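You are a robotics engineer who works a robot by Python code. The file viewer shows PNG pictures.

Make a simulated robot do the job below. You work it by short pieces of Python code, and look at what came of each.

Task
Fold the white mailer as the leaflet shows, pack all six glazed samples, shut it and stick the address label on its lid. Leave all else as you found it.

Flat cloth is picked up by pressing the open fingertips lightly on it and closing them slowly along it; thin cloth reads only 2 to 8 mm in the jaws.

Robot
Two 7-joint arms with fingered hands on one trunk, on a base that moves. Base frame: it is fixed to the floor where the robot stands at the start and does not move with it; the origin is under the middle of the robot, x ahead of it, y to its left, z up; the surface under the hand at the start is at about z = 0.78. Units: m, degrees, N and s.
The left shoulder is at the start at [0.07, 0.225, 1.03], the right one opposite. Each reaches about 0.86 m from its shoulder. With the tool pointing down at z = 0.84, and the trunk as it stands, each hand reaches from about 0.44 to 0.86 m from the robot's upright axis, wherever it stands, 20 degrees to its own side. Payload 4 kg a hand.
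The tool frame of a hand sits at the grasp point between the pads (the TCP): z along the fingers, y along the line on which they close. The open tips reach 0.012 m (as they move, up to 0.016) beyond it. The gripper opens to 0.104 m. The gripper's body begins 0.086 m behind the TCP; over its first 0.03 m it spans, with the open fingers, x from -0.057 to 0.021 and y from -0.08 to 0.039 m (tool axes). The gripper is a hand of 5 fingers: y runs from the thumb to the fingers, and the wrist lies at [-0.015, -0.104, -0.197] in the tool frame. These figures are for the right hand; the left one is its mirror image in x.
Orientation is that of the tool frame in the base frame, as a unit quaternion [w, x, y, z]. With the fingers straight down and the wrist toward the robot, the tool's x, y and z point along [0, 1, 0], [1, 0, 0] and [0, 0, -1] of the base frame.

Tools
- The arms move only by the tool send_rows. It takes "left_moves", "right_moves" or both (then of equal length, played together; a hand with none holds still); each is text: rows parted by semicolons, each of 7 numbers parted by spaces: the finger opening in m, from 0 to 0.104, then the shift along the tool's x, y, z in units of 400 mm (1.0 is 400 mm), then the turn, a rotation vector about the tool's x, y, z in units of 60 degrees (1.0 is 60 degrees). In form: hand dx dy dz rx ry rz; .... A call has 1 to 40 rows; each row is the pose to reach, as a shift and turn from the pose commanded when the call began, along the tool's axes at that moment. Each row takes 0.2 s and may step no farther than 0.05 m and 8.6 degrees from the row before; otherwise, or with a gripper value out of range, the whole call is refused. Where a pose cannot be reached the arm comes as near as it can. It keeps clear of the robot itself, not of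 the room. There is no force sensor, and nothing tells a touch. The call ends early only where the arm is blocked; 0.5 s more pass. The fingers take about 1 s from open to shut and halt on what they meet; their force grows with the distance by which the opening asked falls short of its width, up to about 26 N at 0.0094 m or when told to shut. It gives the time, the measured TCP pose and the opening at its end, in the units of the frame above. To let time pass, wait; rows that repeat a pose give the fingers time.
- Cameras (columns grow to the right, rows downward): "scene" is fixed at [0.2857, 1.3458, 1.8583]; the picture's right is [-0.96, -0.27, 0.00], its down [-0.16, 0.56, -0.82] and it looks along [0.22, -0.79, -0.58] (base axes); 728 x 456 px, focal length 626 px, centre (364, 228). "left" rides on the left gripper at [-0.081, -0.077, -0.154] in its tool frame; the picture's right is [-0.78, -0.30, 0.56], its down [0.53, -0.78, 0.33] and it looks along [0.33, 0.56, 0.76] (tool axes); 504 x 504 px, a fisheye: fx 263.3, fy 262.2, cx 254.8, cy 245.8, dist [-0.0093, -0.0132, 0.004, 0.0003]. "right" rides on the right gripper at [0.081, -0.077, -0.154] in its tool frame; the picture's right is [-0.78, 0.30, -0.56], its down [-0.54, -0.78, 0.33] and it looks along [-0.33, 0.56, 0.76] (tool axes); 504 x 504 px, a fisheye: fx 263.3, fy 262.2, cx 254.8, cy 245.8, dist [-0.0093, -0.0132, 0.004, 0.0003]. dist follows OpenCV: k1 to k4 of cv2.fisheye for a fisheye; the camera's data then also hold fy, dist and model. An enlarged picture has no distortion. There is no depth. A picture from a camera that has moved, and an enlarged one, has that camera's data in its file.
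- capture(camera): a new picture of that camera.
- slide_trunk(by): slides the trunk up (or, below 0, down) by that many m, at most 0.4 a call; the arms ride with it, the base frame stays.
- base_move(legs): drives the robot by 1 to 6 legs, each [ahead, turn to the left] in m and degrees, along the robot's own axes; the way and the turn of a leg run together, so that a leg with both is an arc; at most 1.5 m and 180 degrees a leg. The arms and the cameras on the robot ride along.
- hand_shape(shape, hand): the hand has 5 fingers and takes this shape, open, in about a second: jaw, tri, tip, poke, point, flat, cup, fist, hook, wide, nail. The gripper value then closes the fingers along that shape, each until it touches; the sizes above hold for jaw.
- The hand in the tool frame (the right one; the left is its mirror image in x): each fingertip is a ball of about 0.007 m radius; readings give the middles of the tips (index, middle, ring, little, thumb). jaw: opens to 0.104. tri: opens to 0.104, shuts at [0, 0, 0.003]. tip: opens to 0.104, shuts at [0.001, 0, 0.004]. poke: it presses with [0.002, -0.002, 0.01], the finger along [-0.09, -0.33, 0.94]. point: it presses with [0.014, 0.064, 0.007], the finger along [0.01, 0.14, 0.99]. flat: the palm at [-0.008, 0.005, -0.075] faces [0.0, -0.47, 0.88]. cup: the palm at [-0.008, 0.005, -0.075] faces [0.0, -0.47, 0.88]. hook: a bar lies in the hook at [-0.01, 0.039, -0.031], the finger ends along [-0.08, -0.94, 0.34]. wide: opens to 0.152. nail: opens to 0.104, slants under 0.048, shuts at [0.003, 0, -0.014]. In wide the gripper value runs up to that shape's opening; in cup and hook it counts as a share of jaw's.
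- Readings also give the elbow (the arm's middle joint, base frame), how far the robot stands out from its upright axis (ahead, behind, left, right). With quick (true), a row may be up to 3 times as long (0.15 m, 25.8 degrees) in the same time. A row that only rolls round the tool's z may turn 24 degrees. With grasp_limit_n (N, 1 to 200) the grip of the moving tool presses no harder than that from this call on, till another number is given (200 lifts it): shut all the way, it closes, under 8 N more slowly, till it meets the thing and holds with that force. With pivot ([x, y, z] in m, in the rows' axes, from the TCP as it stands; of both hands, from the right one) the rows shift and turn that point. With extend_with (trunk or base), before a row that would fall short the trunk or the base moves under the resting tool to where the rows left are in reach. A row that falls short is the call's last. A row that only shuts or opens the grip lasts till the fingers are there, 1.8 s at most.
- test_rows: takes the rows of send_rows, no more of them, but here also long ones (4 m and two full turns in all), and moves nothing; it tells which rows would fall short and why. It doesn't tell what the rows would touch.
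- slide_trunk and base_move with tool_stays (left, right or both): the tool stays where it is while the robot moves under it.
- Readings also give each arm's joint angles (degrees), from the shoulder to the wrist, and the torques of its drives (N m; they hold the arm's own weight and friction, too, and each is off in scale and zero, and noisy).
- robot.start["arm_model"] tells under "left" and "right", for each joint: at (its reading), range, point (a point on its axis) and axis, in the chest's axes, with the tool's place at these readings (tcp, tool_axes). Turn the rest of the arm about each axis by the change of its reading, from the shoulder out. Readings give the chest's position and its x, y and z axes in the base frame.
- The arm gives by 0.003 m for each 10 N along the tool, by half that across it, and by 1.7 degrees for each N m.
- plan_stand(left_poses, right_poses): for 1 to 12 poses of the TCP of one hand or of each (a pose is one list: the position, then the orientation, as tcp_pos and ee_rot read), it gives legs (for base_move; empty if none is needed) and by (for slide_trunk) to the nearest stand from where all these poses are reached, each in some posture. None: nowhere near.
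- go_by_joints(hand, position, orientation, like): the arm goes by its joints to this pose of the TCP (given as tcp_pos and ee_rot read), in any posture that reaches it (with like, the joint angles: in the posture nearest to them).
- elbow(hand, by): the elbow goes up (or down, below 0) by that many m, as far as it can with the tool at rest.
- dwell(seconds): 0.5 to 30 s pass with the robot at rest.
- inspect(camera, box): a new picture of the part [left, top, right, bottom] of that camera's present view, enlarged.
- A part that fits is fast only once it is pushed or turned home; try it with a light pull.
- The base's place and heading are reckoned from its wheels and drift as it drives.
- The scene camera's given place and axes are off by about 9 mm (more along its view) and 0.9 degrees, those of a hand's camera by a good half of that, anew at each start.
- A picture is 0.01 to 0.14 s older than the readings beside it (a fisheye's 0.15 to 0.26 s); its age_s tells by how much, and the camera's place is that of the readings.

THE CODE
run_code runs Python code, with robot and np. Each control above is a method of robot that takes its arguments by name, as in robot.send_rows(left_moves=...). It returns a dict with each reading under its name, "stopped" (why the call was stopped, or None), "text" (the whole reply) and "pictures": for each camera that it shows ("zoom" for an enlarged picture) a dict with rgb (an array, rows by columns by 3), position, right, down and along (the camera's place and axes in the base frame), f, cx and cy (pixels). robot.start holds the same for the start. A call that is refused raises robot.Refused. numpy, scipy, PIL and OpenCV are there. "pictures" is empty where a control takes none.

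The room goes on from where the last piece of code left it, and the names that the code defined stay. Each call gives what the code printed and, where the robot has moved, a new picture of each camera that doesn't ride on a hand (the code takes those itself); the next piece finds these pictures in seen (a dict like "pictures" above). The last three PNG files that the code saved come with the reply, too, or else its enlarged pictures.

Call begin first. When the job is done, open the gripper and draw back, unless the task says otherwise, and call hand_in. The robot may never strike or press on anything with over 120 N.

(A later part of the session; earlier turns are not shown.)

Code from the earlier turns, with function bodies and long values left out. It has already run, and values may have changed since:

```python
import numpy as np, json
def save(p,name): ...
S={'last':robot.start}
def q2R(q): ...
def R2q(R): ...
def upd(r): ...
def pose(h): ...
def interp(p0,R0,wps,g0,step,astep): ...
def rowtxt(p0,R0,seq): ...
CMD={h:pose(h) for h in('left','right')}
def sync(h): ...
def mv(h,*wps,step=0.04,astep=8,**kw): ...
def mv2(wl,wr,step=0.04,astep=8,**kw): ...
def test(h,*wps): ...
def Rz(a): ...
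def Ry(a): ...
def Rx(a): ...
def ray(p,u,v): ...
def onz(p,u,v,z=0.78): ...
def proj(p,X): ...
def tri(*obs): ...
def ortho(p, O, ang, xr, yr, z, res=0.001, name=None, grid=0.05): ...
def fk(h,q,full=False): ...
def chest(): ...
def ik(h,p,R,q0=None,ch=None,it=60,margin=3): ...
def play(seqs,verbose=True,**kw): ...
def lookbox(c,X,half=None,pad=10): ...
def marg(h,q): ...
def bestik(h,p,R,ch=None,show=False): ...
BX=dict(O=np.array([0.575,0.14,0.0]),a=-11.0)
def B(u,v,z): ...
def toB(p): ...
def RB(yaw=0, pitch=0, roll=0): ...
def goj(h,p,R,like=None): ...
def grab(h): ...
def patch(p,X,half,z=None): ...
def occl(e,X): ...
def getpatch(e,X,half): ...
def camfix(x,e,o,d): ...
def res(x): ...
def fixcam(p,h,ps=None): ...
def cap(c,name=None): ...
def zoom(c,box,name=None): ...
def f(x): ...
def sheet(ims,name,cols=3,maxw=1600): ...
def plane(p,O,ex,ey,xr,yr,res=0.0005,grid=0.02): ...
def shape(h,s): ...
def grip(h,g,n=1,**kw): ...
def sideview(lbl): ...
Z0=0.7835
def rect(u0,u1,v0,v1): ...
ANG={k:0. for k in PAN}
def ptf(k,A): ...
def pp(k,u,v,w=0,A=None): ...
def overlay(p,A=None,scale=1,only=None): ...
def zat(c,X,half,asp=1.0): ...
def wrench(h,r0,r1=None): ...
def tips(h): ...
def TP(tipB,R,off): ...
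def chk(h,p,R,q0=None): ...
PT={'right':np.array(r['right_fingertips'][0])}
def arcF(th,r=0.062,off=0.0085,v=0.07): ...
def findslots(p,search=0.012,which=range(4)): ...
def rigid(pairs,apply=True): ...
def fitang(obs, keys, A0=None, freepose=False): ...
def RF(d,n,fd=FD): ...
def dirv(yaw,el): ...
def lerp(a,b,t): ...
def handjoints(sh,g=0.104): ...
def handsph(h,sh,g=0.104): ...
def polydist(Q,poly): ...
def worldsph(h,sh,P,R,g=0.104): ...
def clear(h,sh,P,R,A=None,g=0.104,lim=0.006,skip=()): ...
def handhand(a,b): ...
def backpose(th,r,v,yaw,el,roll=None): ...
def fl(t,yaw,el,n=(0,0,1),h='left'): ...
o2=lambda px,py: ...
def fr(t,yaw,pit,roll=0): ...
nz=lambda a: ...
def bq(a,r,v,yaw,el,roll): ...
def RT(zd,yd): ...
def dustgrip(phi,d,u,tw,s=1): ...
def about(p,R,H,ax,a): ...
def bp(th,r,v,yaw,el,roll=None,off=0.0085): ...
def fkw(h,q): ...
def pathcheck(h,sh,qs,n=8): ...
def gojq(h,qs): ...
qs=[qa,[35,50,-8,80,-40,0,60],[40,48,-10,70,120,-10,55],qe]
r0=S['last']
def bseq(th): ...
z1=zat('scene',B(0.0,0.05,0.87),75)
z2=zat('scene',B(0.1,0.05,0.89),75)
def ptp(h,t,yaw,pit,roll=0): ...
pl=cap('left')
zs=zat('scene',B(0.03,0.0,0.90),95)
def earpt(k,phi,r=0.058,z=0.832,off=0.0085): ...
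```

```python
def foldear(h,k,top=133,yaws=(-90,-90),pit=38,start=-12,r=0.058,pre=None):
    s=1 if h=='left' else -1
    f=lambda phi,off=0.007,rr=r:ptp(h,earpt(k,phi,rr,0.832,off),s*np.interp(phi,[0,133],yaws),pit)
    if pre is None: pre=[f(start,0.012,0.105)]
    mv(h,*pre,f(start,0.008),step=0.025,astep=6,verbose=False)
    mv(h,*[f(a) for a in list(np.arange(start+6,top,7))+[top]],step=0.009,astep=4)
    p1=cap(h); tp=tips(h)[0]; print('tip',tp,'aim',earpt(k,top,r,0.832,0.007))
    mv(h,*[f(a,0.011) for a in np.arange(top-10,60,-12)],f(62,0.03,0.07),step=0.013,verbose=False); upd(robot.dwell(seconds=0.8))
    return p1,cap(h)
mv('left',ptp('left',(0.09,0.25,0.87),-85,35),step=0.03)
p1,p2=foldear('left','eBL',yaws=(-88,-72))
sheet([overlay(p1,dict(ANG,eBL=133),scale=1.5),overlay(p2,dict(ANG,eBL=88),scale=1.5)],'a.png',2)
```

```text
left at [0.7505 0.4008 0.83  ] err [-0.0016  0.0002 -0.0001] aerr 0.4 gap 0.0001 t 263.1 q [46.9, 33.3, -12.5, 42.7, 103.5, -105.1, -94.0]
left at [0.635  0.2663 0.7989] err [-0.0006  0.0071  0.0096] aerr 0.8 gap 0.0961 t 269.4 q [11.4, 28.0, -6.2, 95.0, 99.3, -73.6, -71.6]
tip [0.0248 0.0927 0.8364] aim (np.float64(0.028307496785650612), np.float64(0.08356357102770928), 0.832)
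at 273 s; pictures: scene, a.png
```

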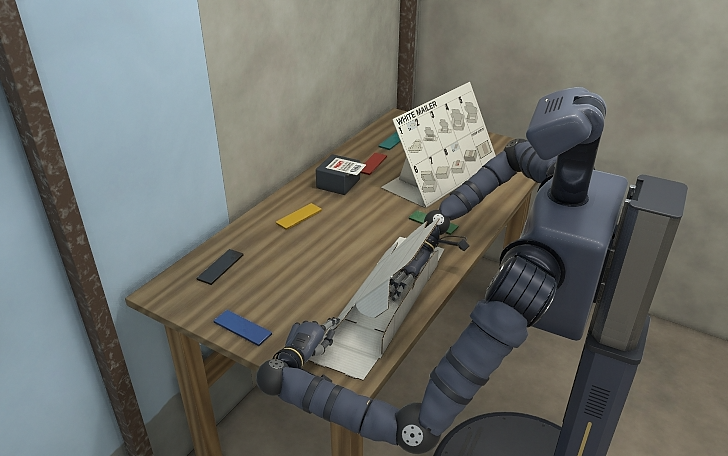

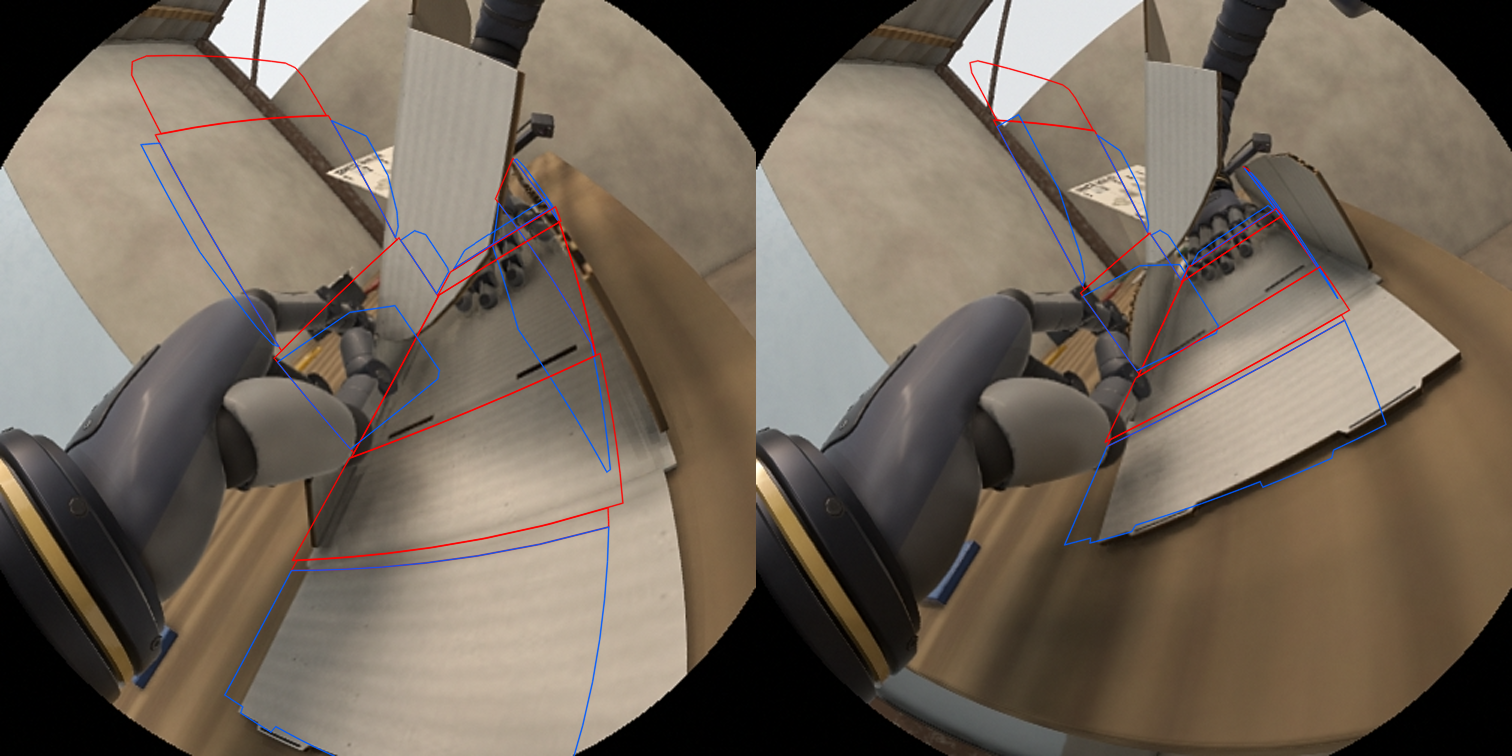

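```python
print(tips('left'))
mv('left',ptp('left',(0.05,0.20,0.835),-80,38),ptp('left',(0.05,0.25,0.84),-80,38),ptp('left',(0.02,0.27,0.95),-75,25),step=0.012); upd(robot.dwell(seconds=1))
pl=cap('left'); zs=zat('scene',B(0.03,0.0,0.90),95)
sheet([overlay(pl,scale=1.5),overlay(zs)],'a.png',2); ortho(pl,BX['O'],BX['a'],(-0.2,0.2),(-0.25,0.32),0.784,0.0007,'b.png',0.02); print(tips('right'))
```

```text
[[0.0279 0.1806 0.8282]
 [0.0352 0.2732 0.8317]
 [0.0494 0.2798 0.8332]
 [0.0613 0.286  0.8359]
 [0.0161 0.221  0.8294]]
left at [0.6807 0.4493 0.9198] err [-0.0007  0.0009 -0.0002] aerr 0.1 gap 0.0 t 276.9 q [27.2, 49.8, -0.1, 85.5, 109.9, -95.3, -65.2]
[[-0.0317 -0.0032  0.7887]
 [-0.008   0.0062  0.7873]
 [ 0.0135 -0.0026  0.7911]
 [ 0.0338 -0.0303  0.7929]
 [-0.0636 -0.0444  0.7968]]
at 278 s; pictures: scene, a.png, b.png
```

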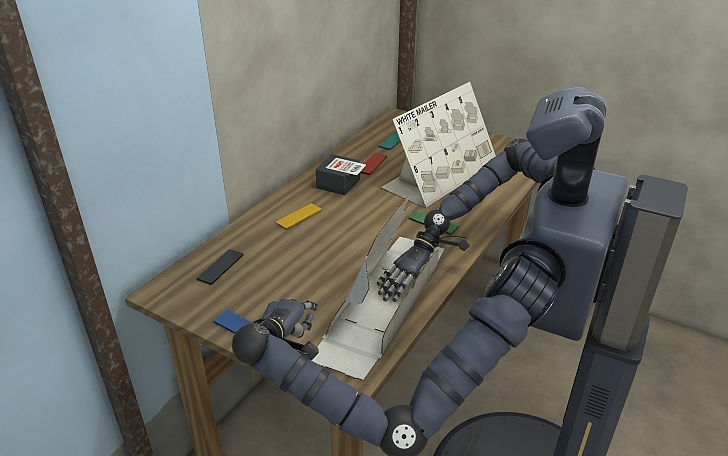

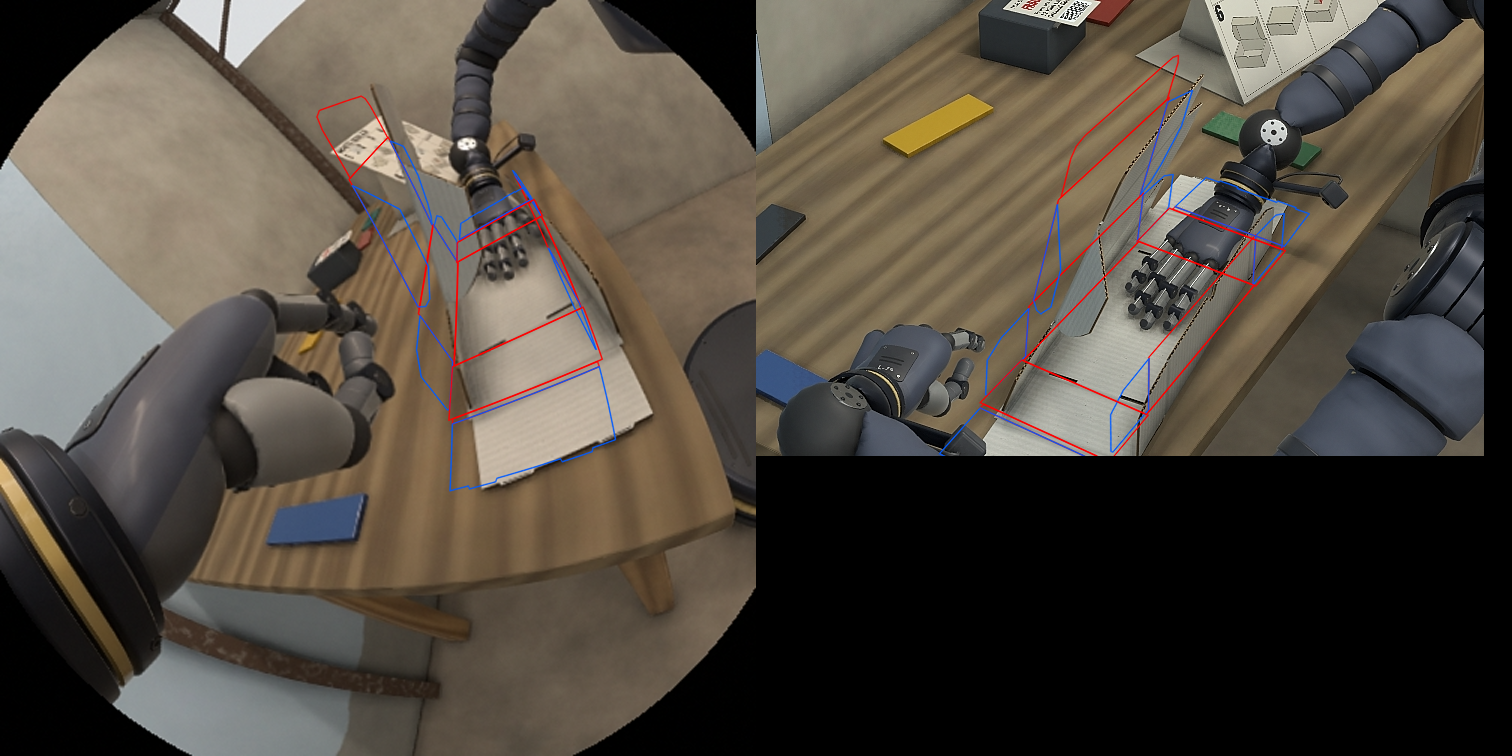

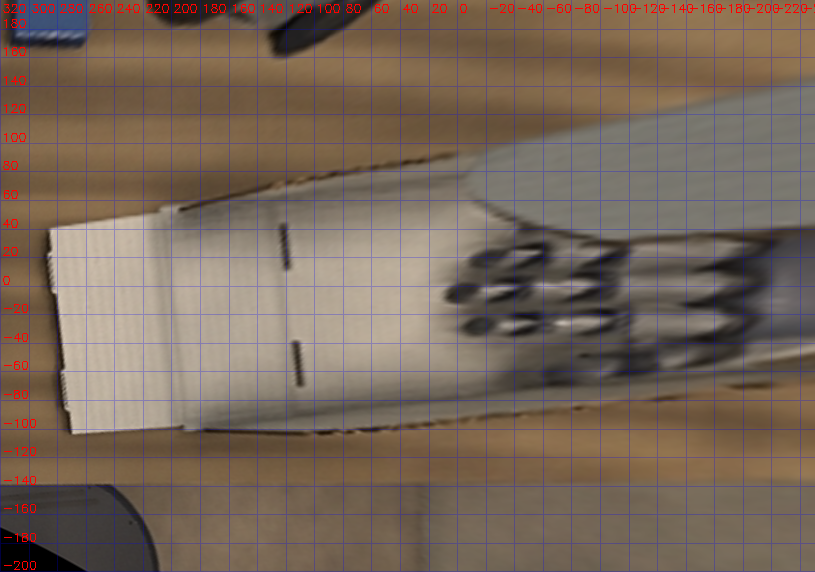

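```python
o3=lambda px,py:np.array([0.2-py*0.0007,0.32-px*0.0007])
rigid([((.0405,.116),o3(285,246)),((-.0405,.116),o3(298,363)),((.071,.279),o3(50,229)),((-.071,.279),o3(72,433))])
rigid(findslots(pl)+findslots(zs))
z2=zat('scene',B(0.03,0.05,0.90),65); z3=zat('left',B(0.04,0.15,0.84),100)
A=dict(ANG,back=103,lid=8)
sheet([overlay(z3,A,1.5),overlay(z2,A,1.2)],'a.png',2)
```

```text
n 4 shift mm [-0.2818  0.3702] turn 6.44 resid mm 1.0
n 4 shift mm [-0.625  1.   ] turn 0.00 resid mm 1.6
at 278 s; pictures: a.png
```

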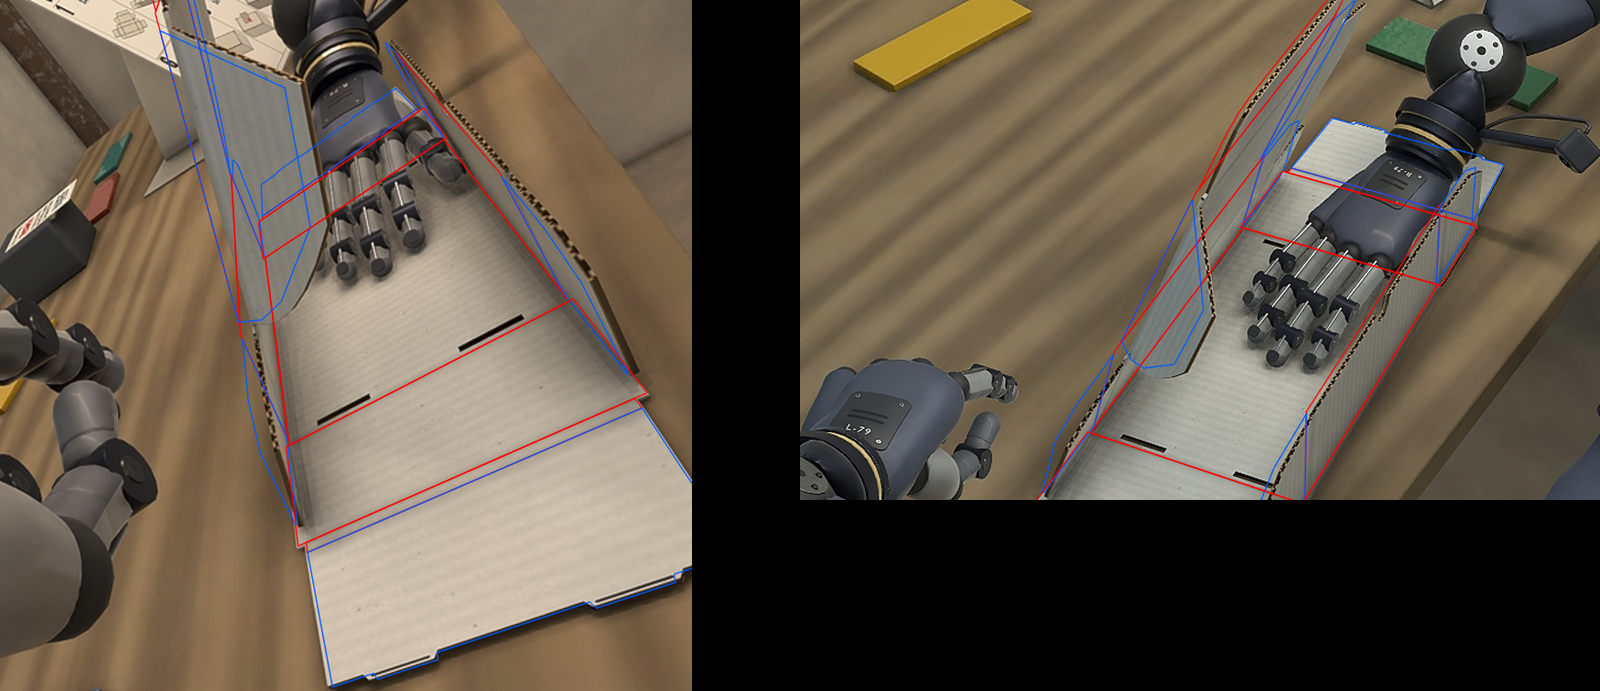

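```python
ANG.update(back=106,lid=7,dL=45,eBL=2,front=90)
mv('right',fr((-0.008,0.0,0.81),82,17),fr((-0.01,0.015,0.805),85,17),step=0.01,verbose=False); mv('right',fr((-0.01,0.015,0.778),85,17),step=0.006)
def inpt(th,r=0.056,v=0.085,off=0.0085):
    t=Ry(-th)@np.array([r,v,off])+[0.0765,0,Z0]; return ptp('left',t,-58,40)
for th in(118,106,90,70,55):
    p,R=inpt(th); print(th,clear('left','point',p,R,dict(ANG,back=min(th,106)),lim=0.008),handhand(('left','point',p,R),('right','flat',*pose('right'))))
for v in(0.24,0.2,0.15,0.11): p,R=ptp('left',(0.035,v,0.828),-70,40); print(v,clear('left','point',p,R,lim=0.008))
```

```text
right at [0.5318 0.0625 0.7313] err [ 0.0012 -0.0001  0.0043] aerr 1.3 gap 0.0 t 281.1 q [63.6, 50.8, -98.8, 103.6, 123.7, -26.4, -72.4]
118 {'eBL': ('litP', -5), 'dL': ('idxP', 4)} ('idxD', 'midD', 84)
106 {'back': ('idxD', 0), 'lid': ('idxM', 7), 'eBL': ('ringP', -9), 'dL': ('idxP', -5)} ('idxD', 'ringD', 92)
90 {'back': ('idxD', 0), 'eBL': ('ringP', -10), 'dL': ('idxP', 4)} ('idxD', 'ringD', 101)
70 {'back': ('idxD', 0), 'eBL': ('ringP', -9)} ('idxD', 'ringD', 112)
55 {'back': ('idxD', 0), 'eBL': ('ringM', -10)} ('idxD', 'ringD', 119)
0.24 {}
0.2 {}
0.15 {}
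0.11 {'eBL': ('litM', -9)}
at 281 s; pictures: scene
```

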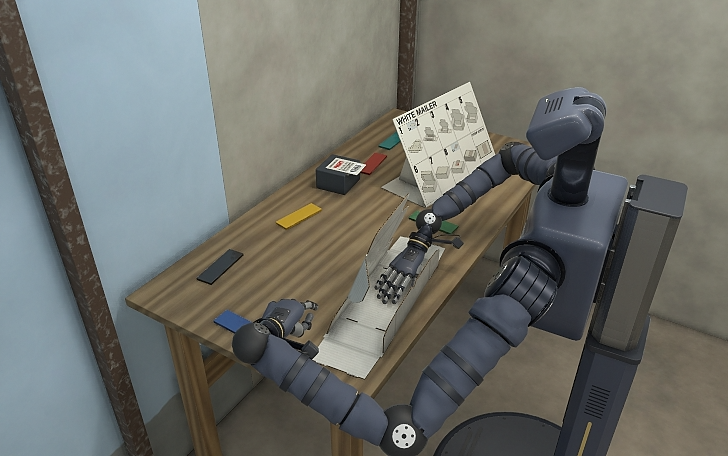

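```python
def lidpt(th,r=0.252,v=0.04,off=0.0085):
    t=Ry(-th)@np.array([r,v,off])+[0.0765,0,Z0]; return ptp('left',t,-40,35)
for th in(122,111,90,68):
    p,R=lidpt(th); chk('left',p,R); print(th,clear('left','point',p,R,dict(ANG,back=min(th,111)-5),lim=0.008))
mv('left',ptp('left',(-0.07,0.2,1.02),-55,35),lidpt(124),step=0.03)
mv('left',*[lidpt(t) for t in range(120,67,-4)],step=0.012)
z1=zat('scene',B(0.08,0.0,0.90),85)
mv('left',*[lidpt(t) for t in range(72,113,5)],step=0.018); upd(robot.dwell(seconds=1))
z2=zat('scene',B(0.08,0.0,0.90),85)
sheet([overlay(z1,dict(ANG,back=75,lid=-10)),overlay(z2,dict(ANG,back=90,lid=0))],'a.png',2)
```

```text
left [ -1.  28.  -5. 141.  54. -58.  -8.] e 0.081 a 9.4 marg 3 elbow [-0.3468  0.39    0.8269] wrist [-0.1392  0.2566  1.0155]
122 {}
left [ 15.  33. -12. 141.  49. -66.   8.] e 0.057 a 6.4 marg 3 elbow [-0.2686  0.4066  0.8537] wrist [-0.1209  0.2402  1.0705]
111 {'tuck': ('idxD', 1)}
left [ 26.  36. -20. 139.  41. -67.  18.] e 0.000 a 0.0 marg 5 elbow [-0.223   0.417   0.8834] wrist [-0.1066  0.2241  1.0972]
90 {'tuck': ('idxD', 0)}
left [ 33.  30. -22. 119.  45. -60.   6.] e 0.000 a 0.0 marg 25 elbow [-0.1887  0.3879  0.8864] wrist [-0.0116  0.2241  1.082 ]
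68 {'tuck': ('idxD', 0)}
left at [0.5208 0.3767 0.9762] err [0.036  0.1396 0.0285] aerr 12.8 gap 0.0 t 283.0 q [-19.0, 37.4, 39.9, 144.0, 98.1, -68.8, -27.2]
0469]]
right_joint angles: [63.0, 50.9, -98.1, 103.6, 124.3, -26.4, -73.3]
right_joint torques: [7.78, 4.15, 1.67, -0.47, -0.84, -0.57, -0.09]
right_elbow: [0.3034, -0.2918, 1.0153]
left joints allow a turn about the tool's z of: [190.0, 0.0]
trunk travel left (down, up): [-0.615, 0.325]
robot x, y, heading: [0.1365, 0.2244, -11.3]
stands out: [0.488, 0.27, 0.513, 0.54]
chest position: [0.1345, 0.2221, 1.1193]
chest axes: [[0.9794, -0.2021, 0.0008], [0.2021, 0.9794, 0.0], [-0.0007, 0.0002, 1.0]]
Traceback (most recent call last):
  File "code60", line 6, in <module>
    mv('left',ptp('left',(-0.07,0.2,1.02),-55,35),lidpt(124),step=0.03)
    ~~^^^^^^^^^^^^^^^^^^^^^^^^^^^^^^^^^^^^^^^^^^^^^^^^^^^^^^^^^^^^^^^^^
  File "code2", line 51, in mv
    return play({h:interp(*CMD[h],wps,G[h],step,astep)},**kw)
  File "code8", line 49, in play
    print(r['text'][-500:]); raise RuntimeError('move fell short')
                             ^^^^^^^^^^^^^^^^^^^^^^^^^^^^^^^^^^^^^
RuntimeError: move fell short
at 283 s; pictures: scene
```

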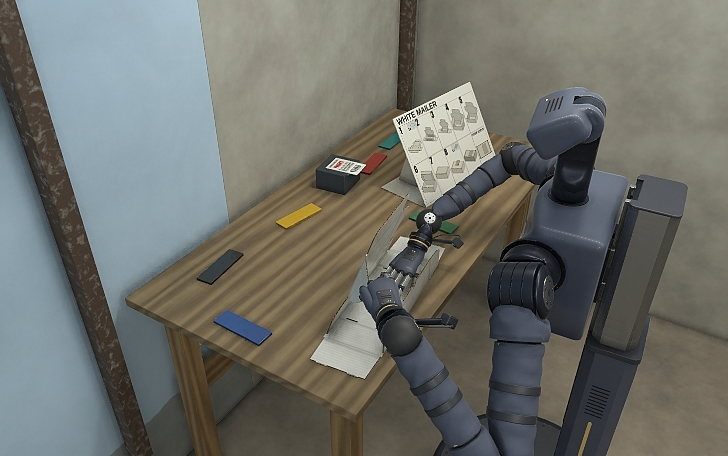

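```python
_play=play
def play(seqs,verbose=True,pretest=True,**kw):
    if pretest:
        n=max(len(s) for s in seqs.values()); idx=np.unique(np.round(np.linspace(0,n-1,min(n,30))).astype(int))
        t=robot.test_rows(**{h+'_moves':rowtxt(*CMD[h],[s[min(i,len(s)-1)] for i in idx]) for h,s in seqs.items()})['text']
        if 'short' in t or 'every row is in reach' not in t: print(t[:700]); raise RuntimeError('not sent')
    return _play(seqs,verbose,**kw)
def lidpt(th,r=0.262,v=0.08,off=0.0085,yaw=-72):
    t=Ry(-th)@np.array([r,v,off])+[0.0765,0,Z0]; return ptp('left',t,yaw,35)
for th in(120,111,90,68):
    p,R=lidpt(th); chk('left',p,R); print(th,clear('left','point',p,R,dict(ANG,back=min(th,111)-5),lim=0.008))
print(tips('left')[0])
mv('left',ptp('left',(-0.065,0.19,1.02),-65,35),lidpt(121),step=0.03)
mv('left',*[lidpt(t) for t in range(120,67,-4)],step=0.012)
z1=zat('scene',B(0.08,0.0,0.90),85)
mv('left',*[lidpt(t) for t in range(72,113,5)],step=0.018); upd(robot.dwell(seconds=1))
z2=zat('scene',B(0.08,0.0,0.90),85)
sheet([overlay(z1,dict(ANG,back=75,lid=-10)),overlay(z2,dict(ANG,back=90,lid=0))],'a.png',2)
```

```text
left [  3.  46.   6. 136.  98. -63. -31.] e 0.000 a 0.0 marg 8 elbow [-0.3253  0.4721  0.8931] wrist [-0.1124  0.3286  1.0679]
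120 {}
left [ 14.  48.  -1. 130.  99. -63. -29.] e 0.000 a 0.0 marg 14 elbow [-0.284   0.4762  0.9097] wrist [-0.0758  0.3286  1.0868]
111 {'tuck': ('idxM', -2)}
left [ 35.  44. -14. 111. 100. -66. -34.] e 0.000 a 0.0 marg 33 elbow [-0.206   0.4528  0.9308] wrist [0.0175 0.3286 1.1073]
90 {'tuck': ('idxD', 0)}
left [ 47.  34. -20.  86.  99. -70. -46.] e 0.000 a 0.0 marg 45 elbow [-0.146   0.4055  0.9438] wrist [0.1163 0.3286 1.0914]
68 {'tuck': ('idxD', 0)}
[-0.071   0.1788  1.0129]
left at [0.5262 0.2809 0.9627] err [-0.0008 -0.     -0.0011] aerr 0.3 gap 0.0 t 284.7 q [1.9, 44.2, 6.8, 136.5, 97.5, -64.4, -31.1]
left at [0.7567 0.2426 0.9879] err [ 0.0004 -0.0002 -0.0018] aerr 0.2 gap 0.0 t 291.2 q [45.6, 31.3, -16.8, 86.2, 96.0, -73.2, -46.2]
left at [0.562  0.2736 0.982 ] err [-0.0007 -0.0014 -0.0013] aerr 0.2 gap 0.0 t 295.3 q [12.9, 45.1, 0.7, 130.4, 97.9, -65.1, -29.1]
at 296 s; pictures: scene, a.png
```

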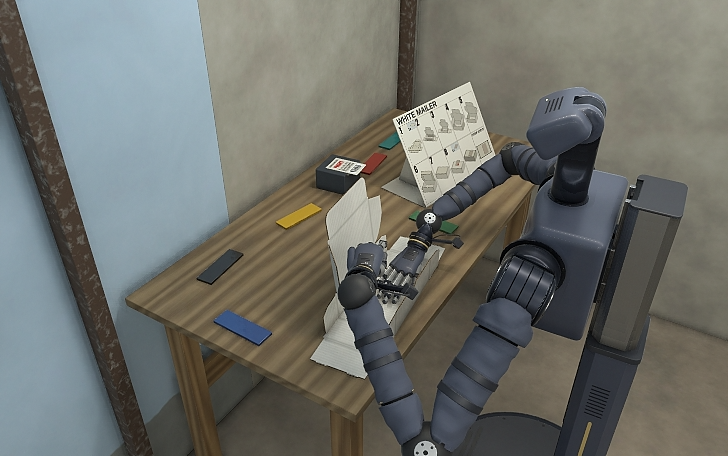

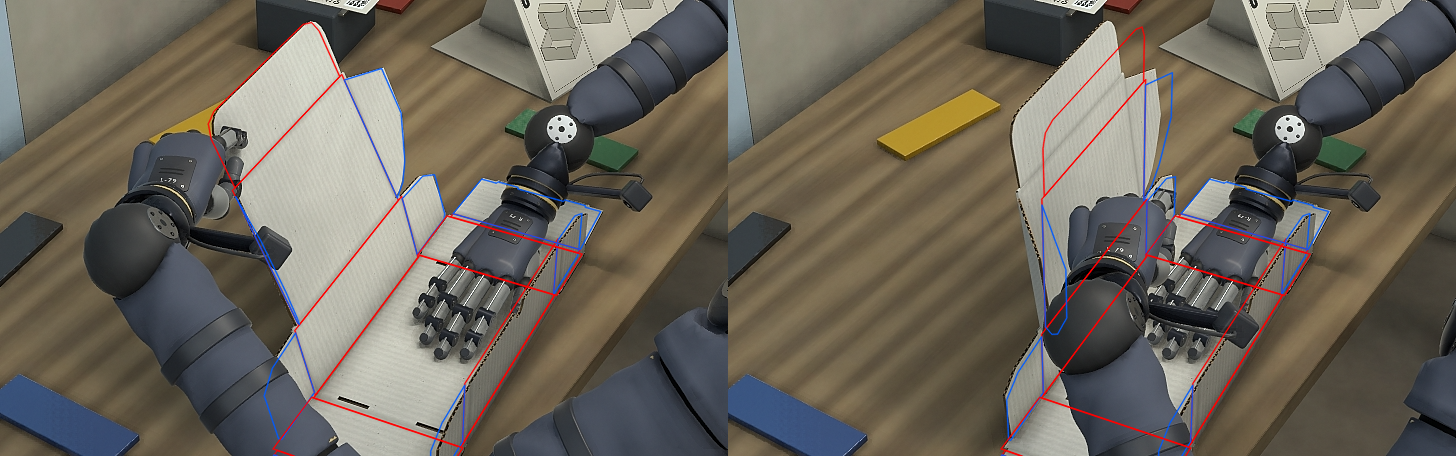

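```python
ANG.update(back=87,lid=-4)
def ef(h,k,phi,z,off=0.007,r=0.058,yaws=(-88,-72),pit=35):
    s=1 if h=='left' else -1
    return ptp(h,earpt(k,phi,r,z,off),s*np.interp(phi,[0,133],yaws),pit)
zf=lambda a:np.interp(a,[0,60,133],[0.808,0.814,0.818])
mv('left',ptp('left',(-0.03,0.25,0.98),-75,35),ptp('left',(0.09,0.25,0.87),-85,35),step=0.03,verbose=False)
rigid(findslots(cap('left'))+findslots(zat('scene',B(0,0.05,0.8),70)))
mv('left',ef('left','eBL',-12,0.81,0.012,0.105),ef('left','eBL',-12,0.808,0.008),step=0.015)
p1=cap('left')
mv('left',*[ef('left','eBL',a,zf(a)) for a in range(-5,51,5)],step=0.006)
sheet([overlay(p1,scale=1.5),overlay(cap('left'),dict(ANG,eBL=50),scale=1.5)],'a.png',2)
```

```text
n 4 shift mm [-2.1015 -5.6245] turn -0.17 resid mm 1.3
left at [0.7129 0.3366 0.7664] err [-0.0008 -0.0004 -0.0017] aerr 0.4 gap 0.0 t 301.5 q [31.4, 29.4, -10.2, 59.9, 102.3, -92.2, -90.0]
left at [0.6481 0.3358 0.7722] err [ 0.001  -0.0008 -0.0009] aerr 0.2 gap 0.0 t 304.6 q [12.7, 33.7, -4.4, 85.1, 104.6, -81.6, -80.4]
at 305 s; pictures: scene, a.png
```

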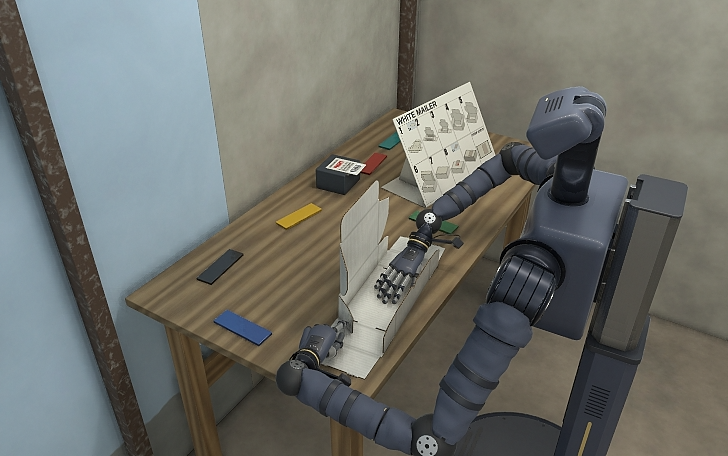

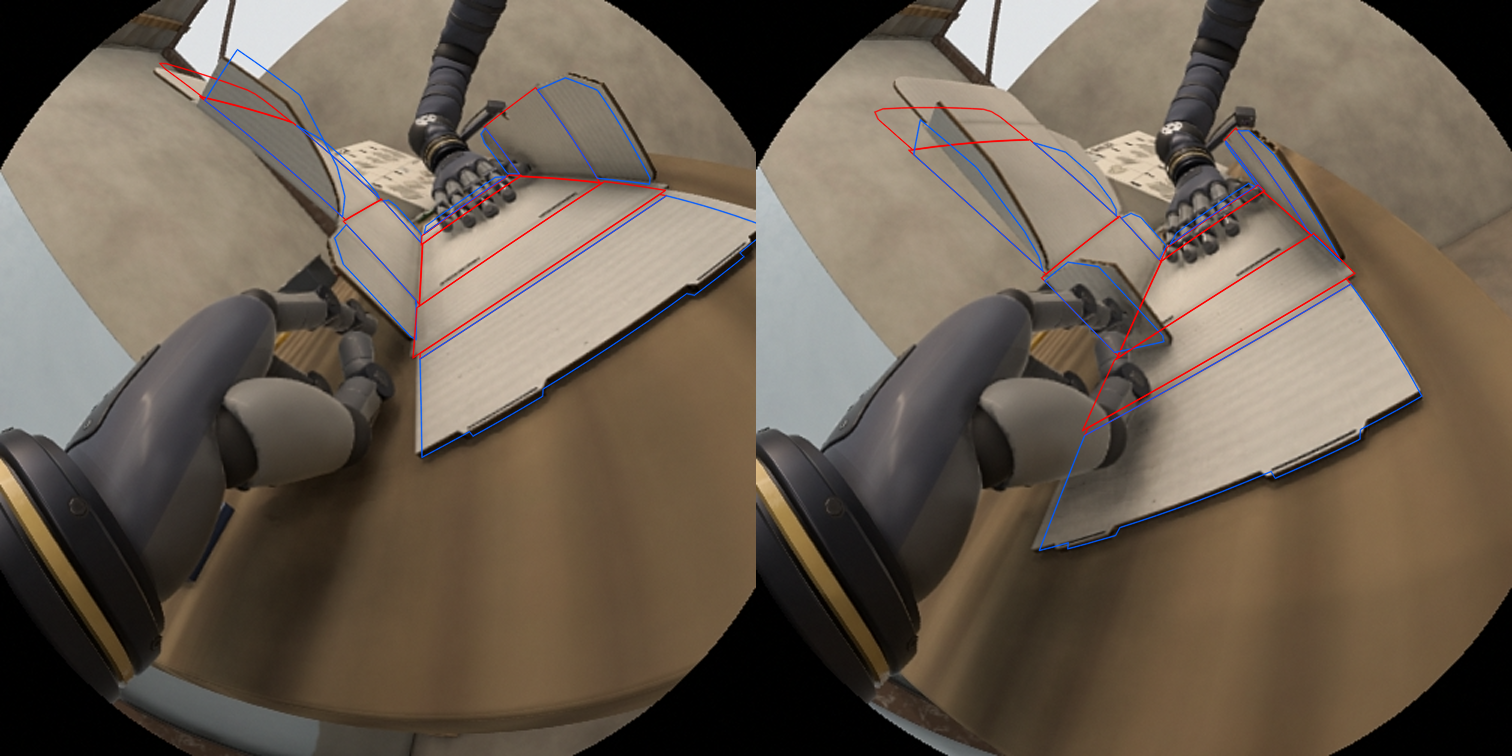

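```python
mv('left',*[ef('left','eBL',a,zf(a)) for a in list(range(56,131,6))+[133]],step=0.007)
p1=cap('left'); print(tips('left')[0])
mv('left',*[ef('left','eBL',a,0.818,0.011) for a in range(123,65,-11)],ef('left','eBL',65,0.82,0.03,0.07),step=0.013); upd(robot.dwell(seconds=1))
p2=cap('left'); zs=zat('scene',B(0.03,0.08,0.83),50)
sheet([overlay(p1,dict(ANG,eBL=133),scale=1.5),overlay(p2,dict(ANG,eBL=88),scale=1.5)],'a.png',2); sheet([zs,overlay(zs,dict(ANG,eBL=88))],'b.png',2)
```

```text
left at [0.6176 0.2625 0.7775] err [-0.0001 -0.0012 -0.0006] aerr 0.4 gap 0.096 t 307.9 q [3.8, 28.6, -6.1, 102.3, 93.4, -65.2, -67.4]
[0.0275 0.0849 0.8134]
left at [0.6368 0.3527 0.7785] err [-0.0003 -0.0001 -0.0016] aerr 0.3 gap 0.096 t 310.2 q [8.5, 35.5, -1.0, 89.0, 105.9, -80.6, -79.1]
at 311 s; pictures: scene, a.png, b.png
```

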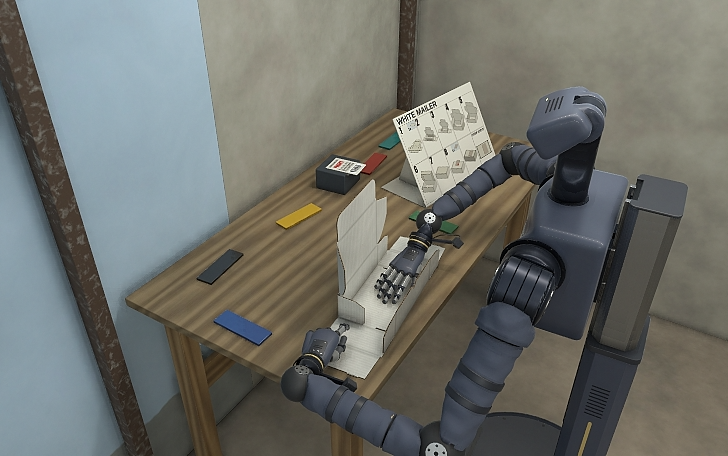

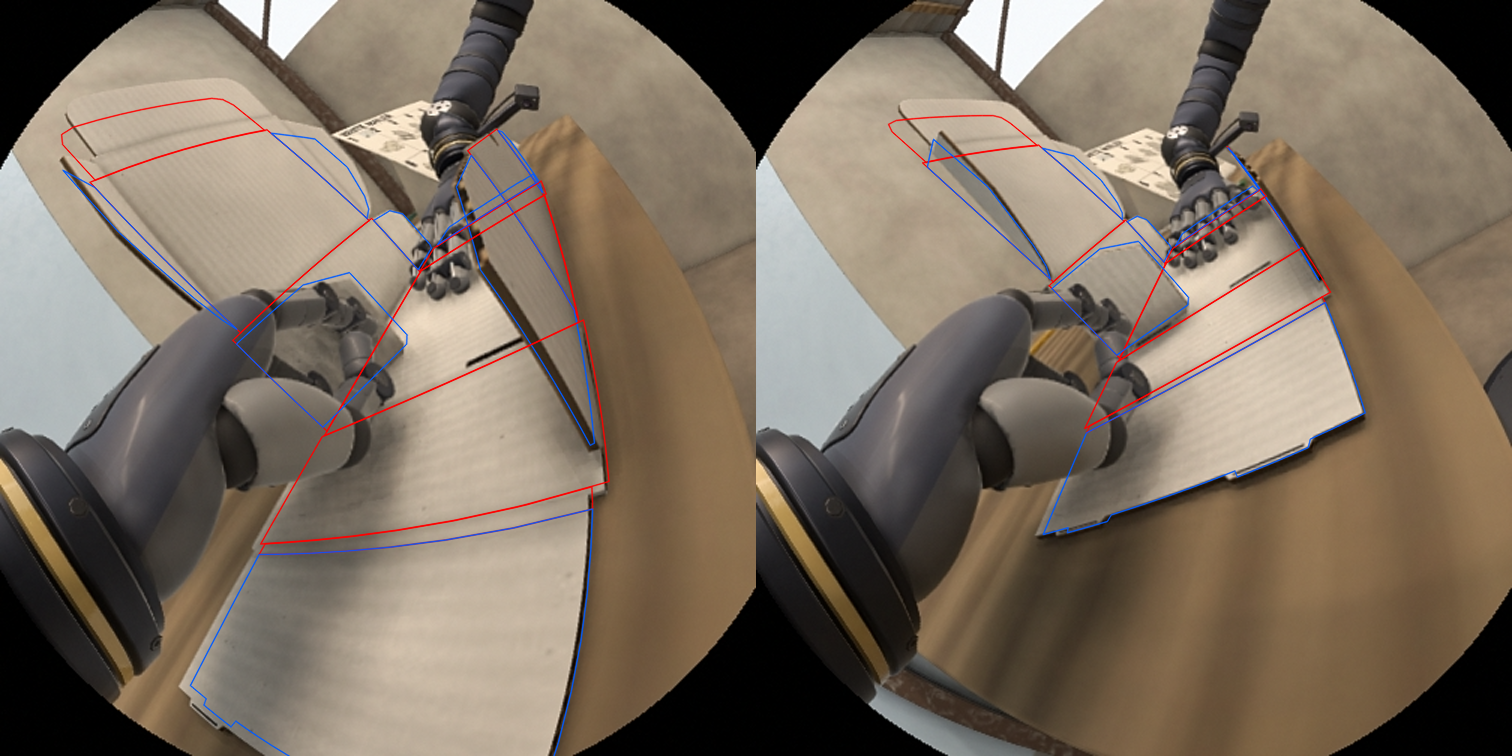

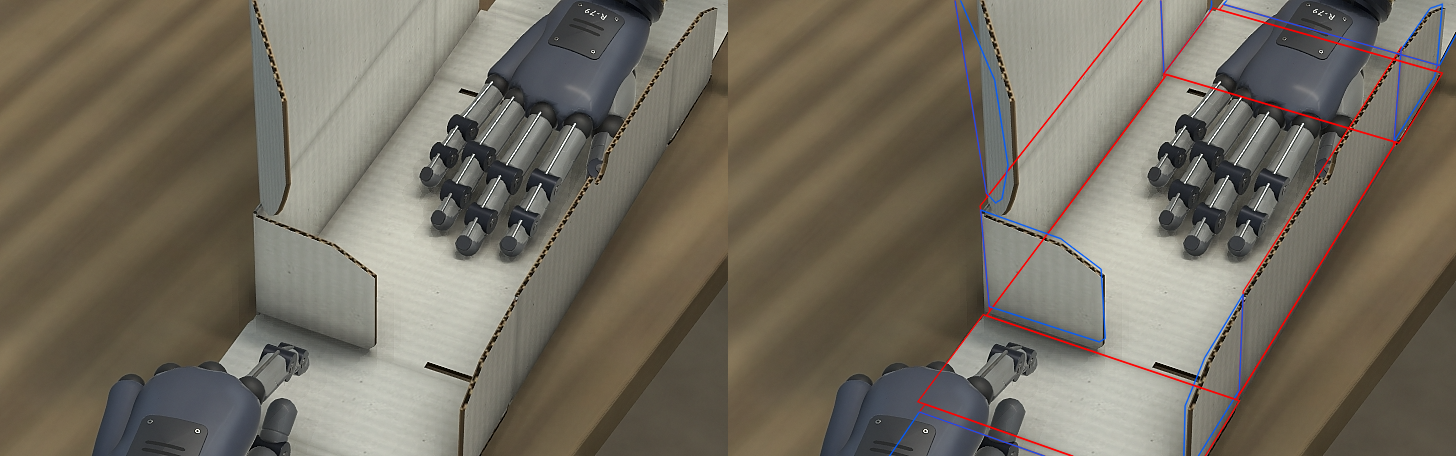

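```python
ANG.update(back=89,eBL=86,lid=-3)
for a in(-12,0,45,90,115,133):
    p,R=ef('left','eFL',a,zf(a),yaws=(-90,-72)); chk('left',p,R); print(a,clear('left','point',p,R,dict(ANG,eFL=max(a,0)),lim=0.008))
mv('left',ptp('left',(0.0,0.235,0.825),-82,35),ef('left','eFL',-12,0.812,0.012,0.11,yaws=(-90,-72)),ef('left','eFL',-12,0.808,0.008,yaws=(-90,-72)),step=0.015)
mv('left',*[ef('left','eFL',a,zf(a),yaws=(-90,-72)) for a in range(-5,51,5)],step=0.006)
sheet([overlay(cap('left'),dict(ANG,eFL=50),scale=1.5),overlay(zat('scene',B(0.0,0.08,0.83),50),dict(ANG,eFL=50))],'a.png',2)
```

```text
left [ -8.  42.   1. 102. 113. -82. -86.] e 0.000 a 0.0 marg 33 elbow [-0.3741  0.4608  0.8763] wrist [-0.0656  0.4253  0.8697]
-12 {'table': ('thM', 5), 'eFL': ('idxM', 7), 'iL': ('midM', 5)}
left [ -6.  42.   0. 100. 113. -83. -86.] e 0.000 a 0.0 marg 32 elbow [-0.3626  0.4603  0.8758] wrist [-0.0537  0.4281  0.8697]
0 {'table': ('thM', 5), 'eFL': ('idxM', -5), 'iL': ('midM', 5)}
left [ -2.  39.   0.  98. 109. -79. -81.] e 0.000 a 0.0 marg 36 elbow [-0.3468  0.4445  0.8632] wrist [-0.0375  0.4177  0.8742]
45 {'eFL': ('idxD', -2), 'iL': ('thM', 6)}
left [ -2.  34.  -1. 103. 102. -71. -74.] e 0.000 a 0.0 marg 41 elbow [-0.3483  0.4233  0.8476] wrist [-0.0425  0.3775  0.8774]
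90 {'eFL': ('idxD', -2)}
left [ -4.  32.  -2. 108.  97. -66. -70.] e 0.000 a 0.0 marg 36 elbow [-0.3616  0.4134  0.8406] wrist [-0.0598  0.3504  0.8787]
115 {'eFL': ('idxD', -1)}
left [ -7.  31.  -3. 113.  93. -62. -67.] e 0.000 a 0.0 marg 31 elbow [-0.377   0.4083  0.8377] wrist [-0.0788  0.3322  0.8797]
133 {'eFL': ('idxD', -1)}
left at [0.5277 0.3674 0.7657] err [ 0.0004 -0.0007 -0.0024] aerr 0.5 gap 0.096 t 314.9 q [-7.9, 38.2, 4.4, 101.9, 110.1, -85.8, -83.9]
left at [0.5781 0.348  0.7716] err [-0.     -0.0001 -0.0015] aerr 0.2 gap 0.0 t 318.0 q [-1.4, 35.7, 2.1, 98.5, 106.7, -80.8, -79.8]
at 318 s; pictures: scene, a.png
```

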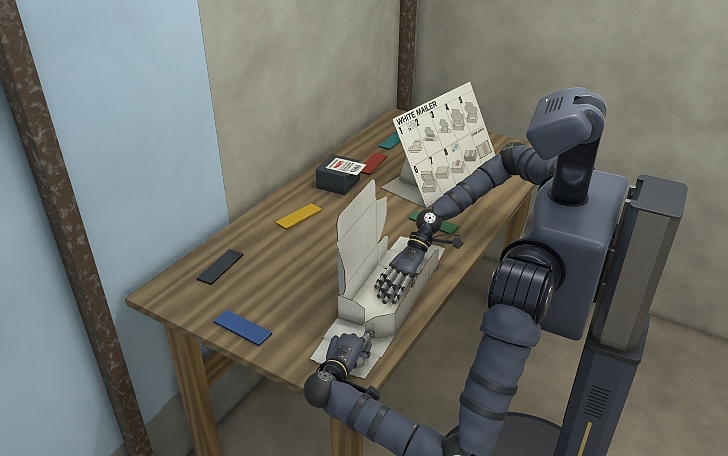

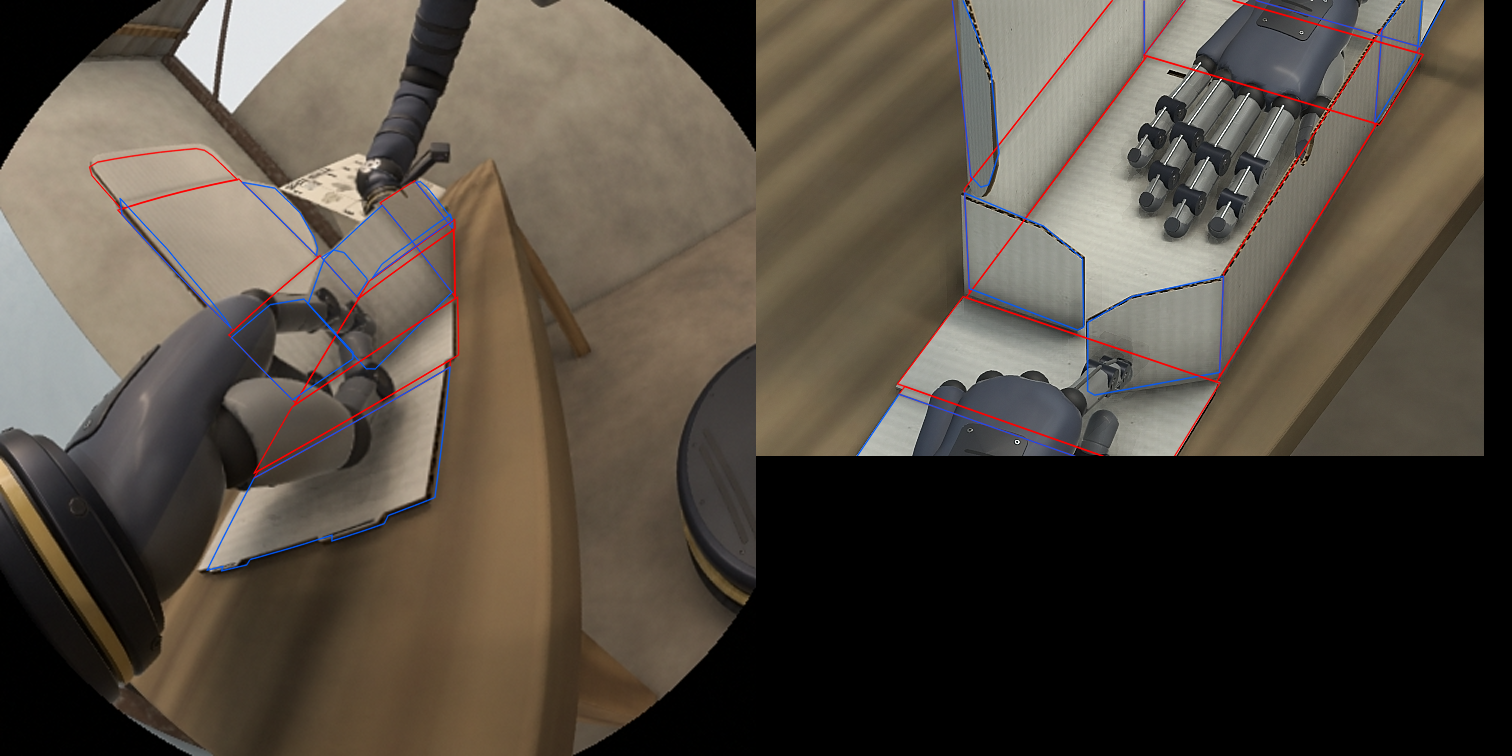

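```python
Y=(-90,-72)
mv('left',*[ef('left','eFL',a,zf(a),yaws=Y) for a in list(range(56,131,6))+[133]],step=0.007)
mv('left',*[ef('left','eFL',a,0.818,0.011,yaws=Y) for a in range(123,65,-11)],ef('left','eFL',65,0.82,0.03,0.07,yaws=Y),ptp('left',(0.0,0.22,0.86),-75,30),ptp('left',(0.0,0.2,0.95),-70,10),step=0.018); upd(robot.dwell(seconds=1))
ANG['eFL']=86
p2=cap('left'); zs=zat('scene',B(0.0,0.08,0.83),50); rigid(findslots(p2)+findslots(zs))
sheet([overlay(p2,scale=1.5),overlay(zs)],'a.png',2)
```

```text
left at [0.56   0.272  0.7763] err [-0.0019 -0.0011 -0.0018] aerr 0.3 gap 0.096 t 321.3 q [-7.3, 29.3, -1.9, 113.0, 92.1, -63.8, -66.0]
left at [0.6058 0.395  0.9363] err [ 0.0006 -0.0001 -0.0001] aerr 0.2 gap 0.096 t 325.6 q [17.2, 59.3, 0.0, 118.5, 98.8, -81.3, -34.1]
n 2 shift mm [-2.   6.5] turn 0.00 resid mm 5.5
at 327 s; pictures: scene, a.png
```

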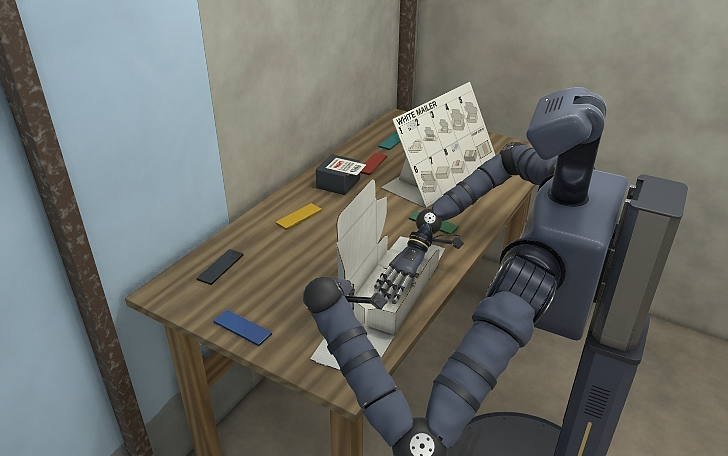

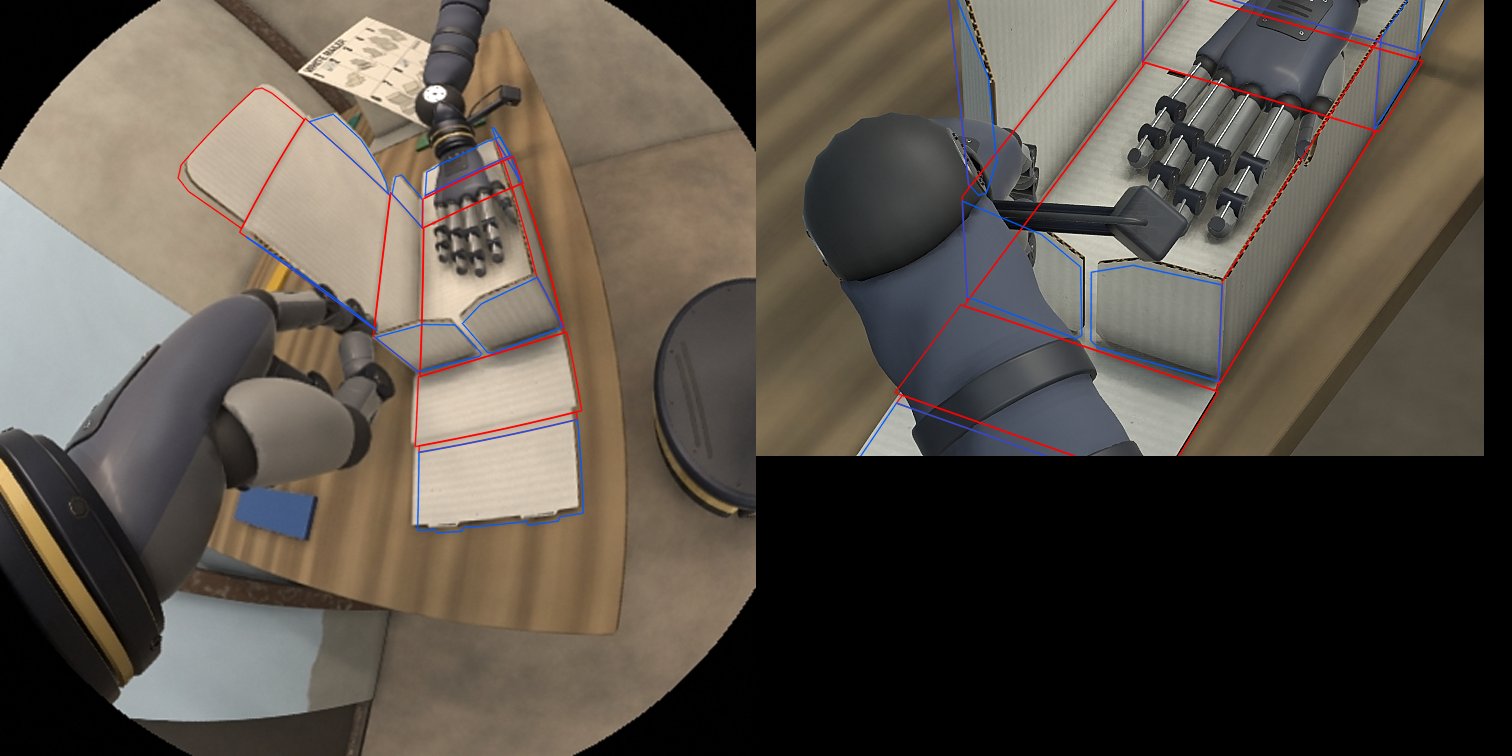

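```python
BX['O']=B(0.002,-0.0065,0)
_rigid=rigid
def rigid(pairs,maxres=0.003):
    if len(pairs)<3: print('too few',len(pairs)); return
    O,a=BX['O'].copy(),BX['a']; A=np.array([p[0] for p in pairs]); W=np.array([B(p[1][0],p[1][1],0) for p in pairs]); _rigid(pairs)
    if np.abs(np.array([toB(w)[:2] for w in W])-A).max()>maxres: BX['O'],BX['a']=O,a; print('rejected')
mv('right',fr((-0.01,0.0,0.81),85,15),fr((-0.01,-0.06,0.90),85,5),step=0.02)
mv2([(B(-0.03,0.26,1.0),RB(-50))],[(B(-0.02,-0.24,0.98),RB(20))]); shape('left','jaw'); shape('right','point')
pr=cap('right'); pl=cap('left'); sc=cap('scene')
rigid(findslots(pr)+findslots(pl)+findslots(zat('scene',B(0,0,0.8),70)))
zs=zoom('scene',[360,70,530,245]); zr=zat('right',B(0.1,-0.45,0.85),130)
sheet([overlay(pl,scale=1.5),overlay(pr,scale=1.5)],'a.png',2); sheet([zs,zr],'b.png',2); print(BX)
```

```text
right at [ 0.5141 -0.0258  0.8704] err [ 0.0014 -0.0012  0.0003] aerr 0.5 gap 0.0002 t 329.0 q [91.5, 64.9, -103.5, 116.7, 116.5, -46.7, -49.7]
left at [0.5843 0.3908 0.9995] err [ 0.0005 -0.0018 -0.0005] aerr 0.4 gap 0.096 t 332.2 q [36.3, 65.4, -8.6, 128.9, 92.0, -88.4, 1.5]
right at [ 0.5097 -0.1025  0.9782] err [-0.0006 -0.0004 -0.0018] aerr 0.2 gap 0.0002 t 332.2 q [115.4, 76.9, -104.6, 134.2, 78.4, -63.5, 39.8]
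n 7 shift mm [-0.9068 -7.1477] turn 1.41 resid mm 7.7
rejected
{'O': array([0.57  , 0.1312, 0.    ]), 'a': np.float64(-9.601213078413691)}
at 334 s; pictures: scene, a.png, b.png
```

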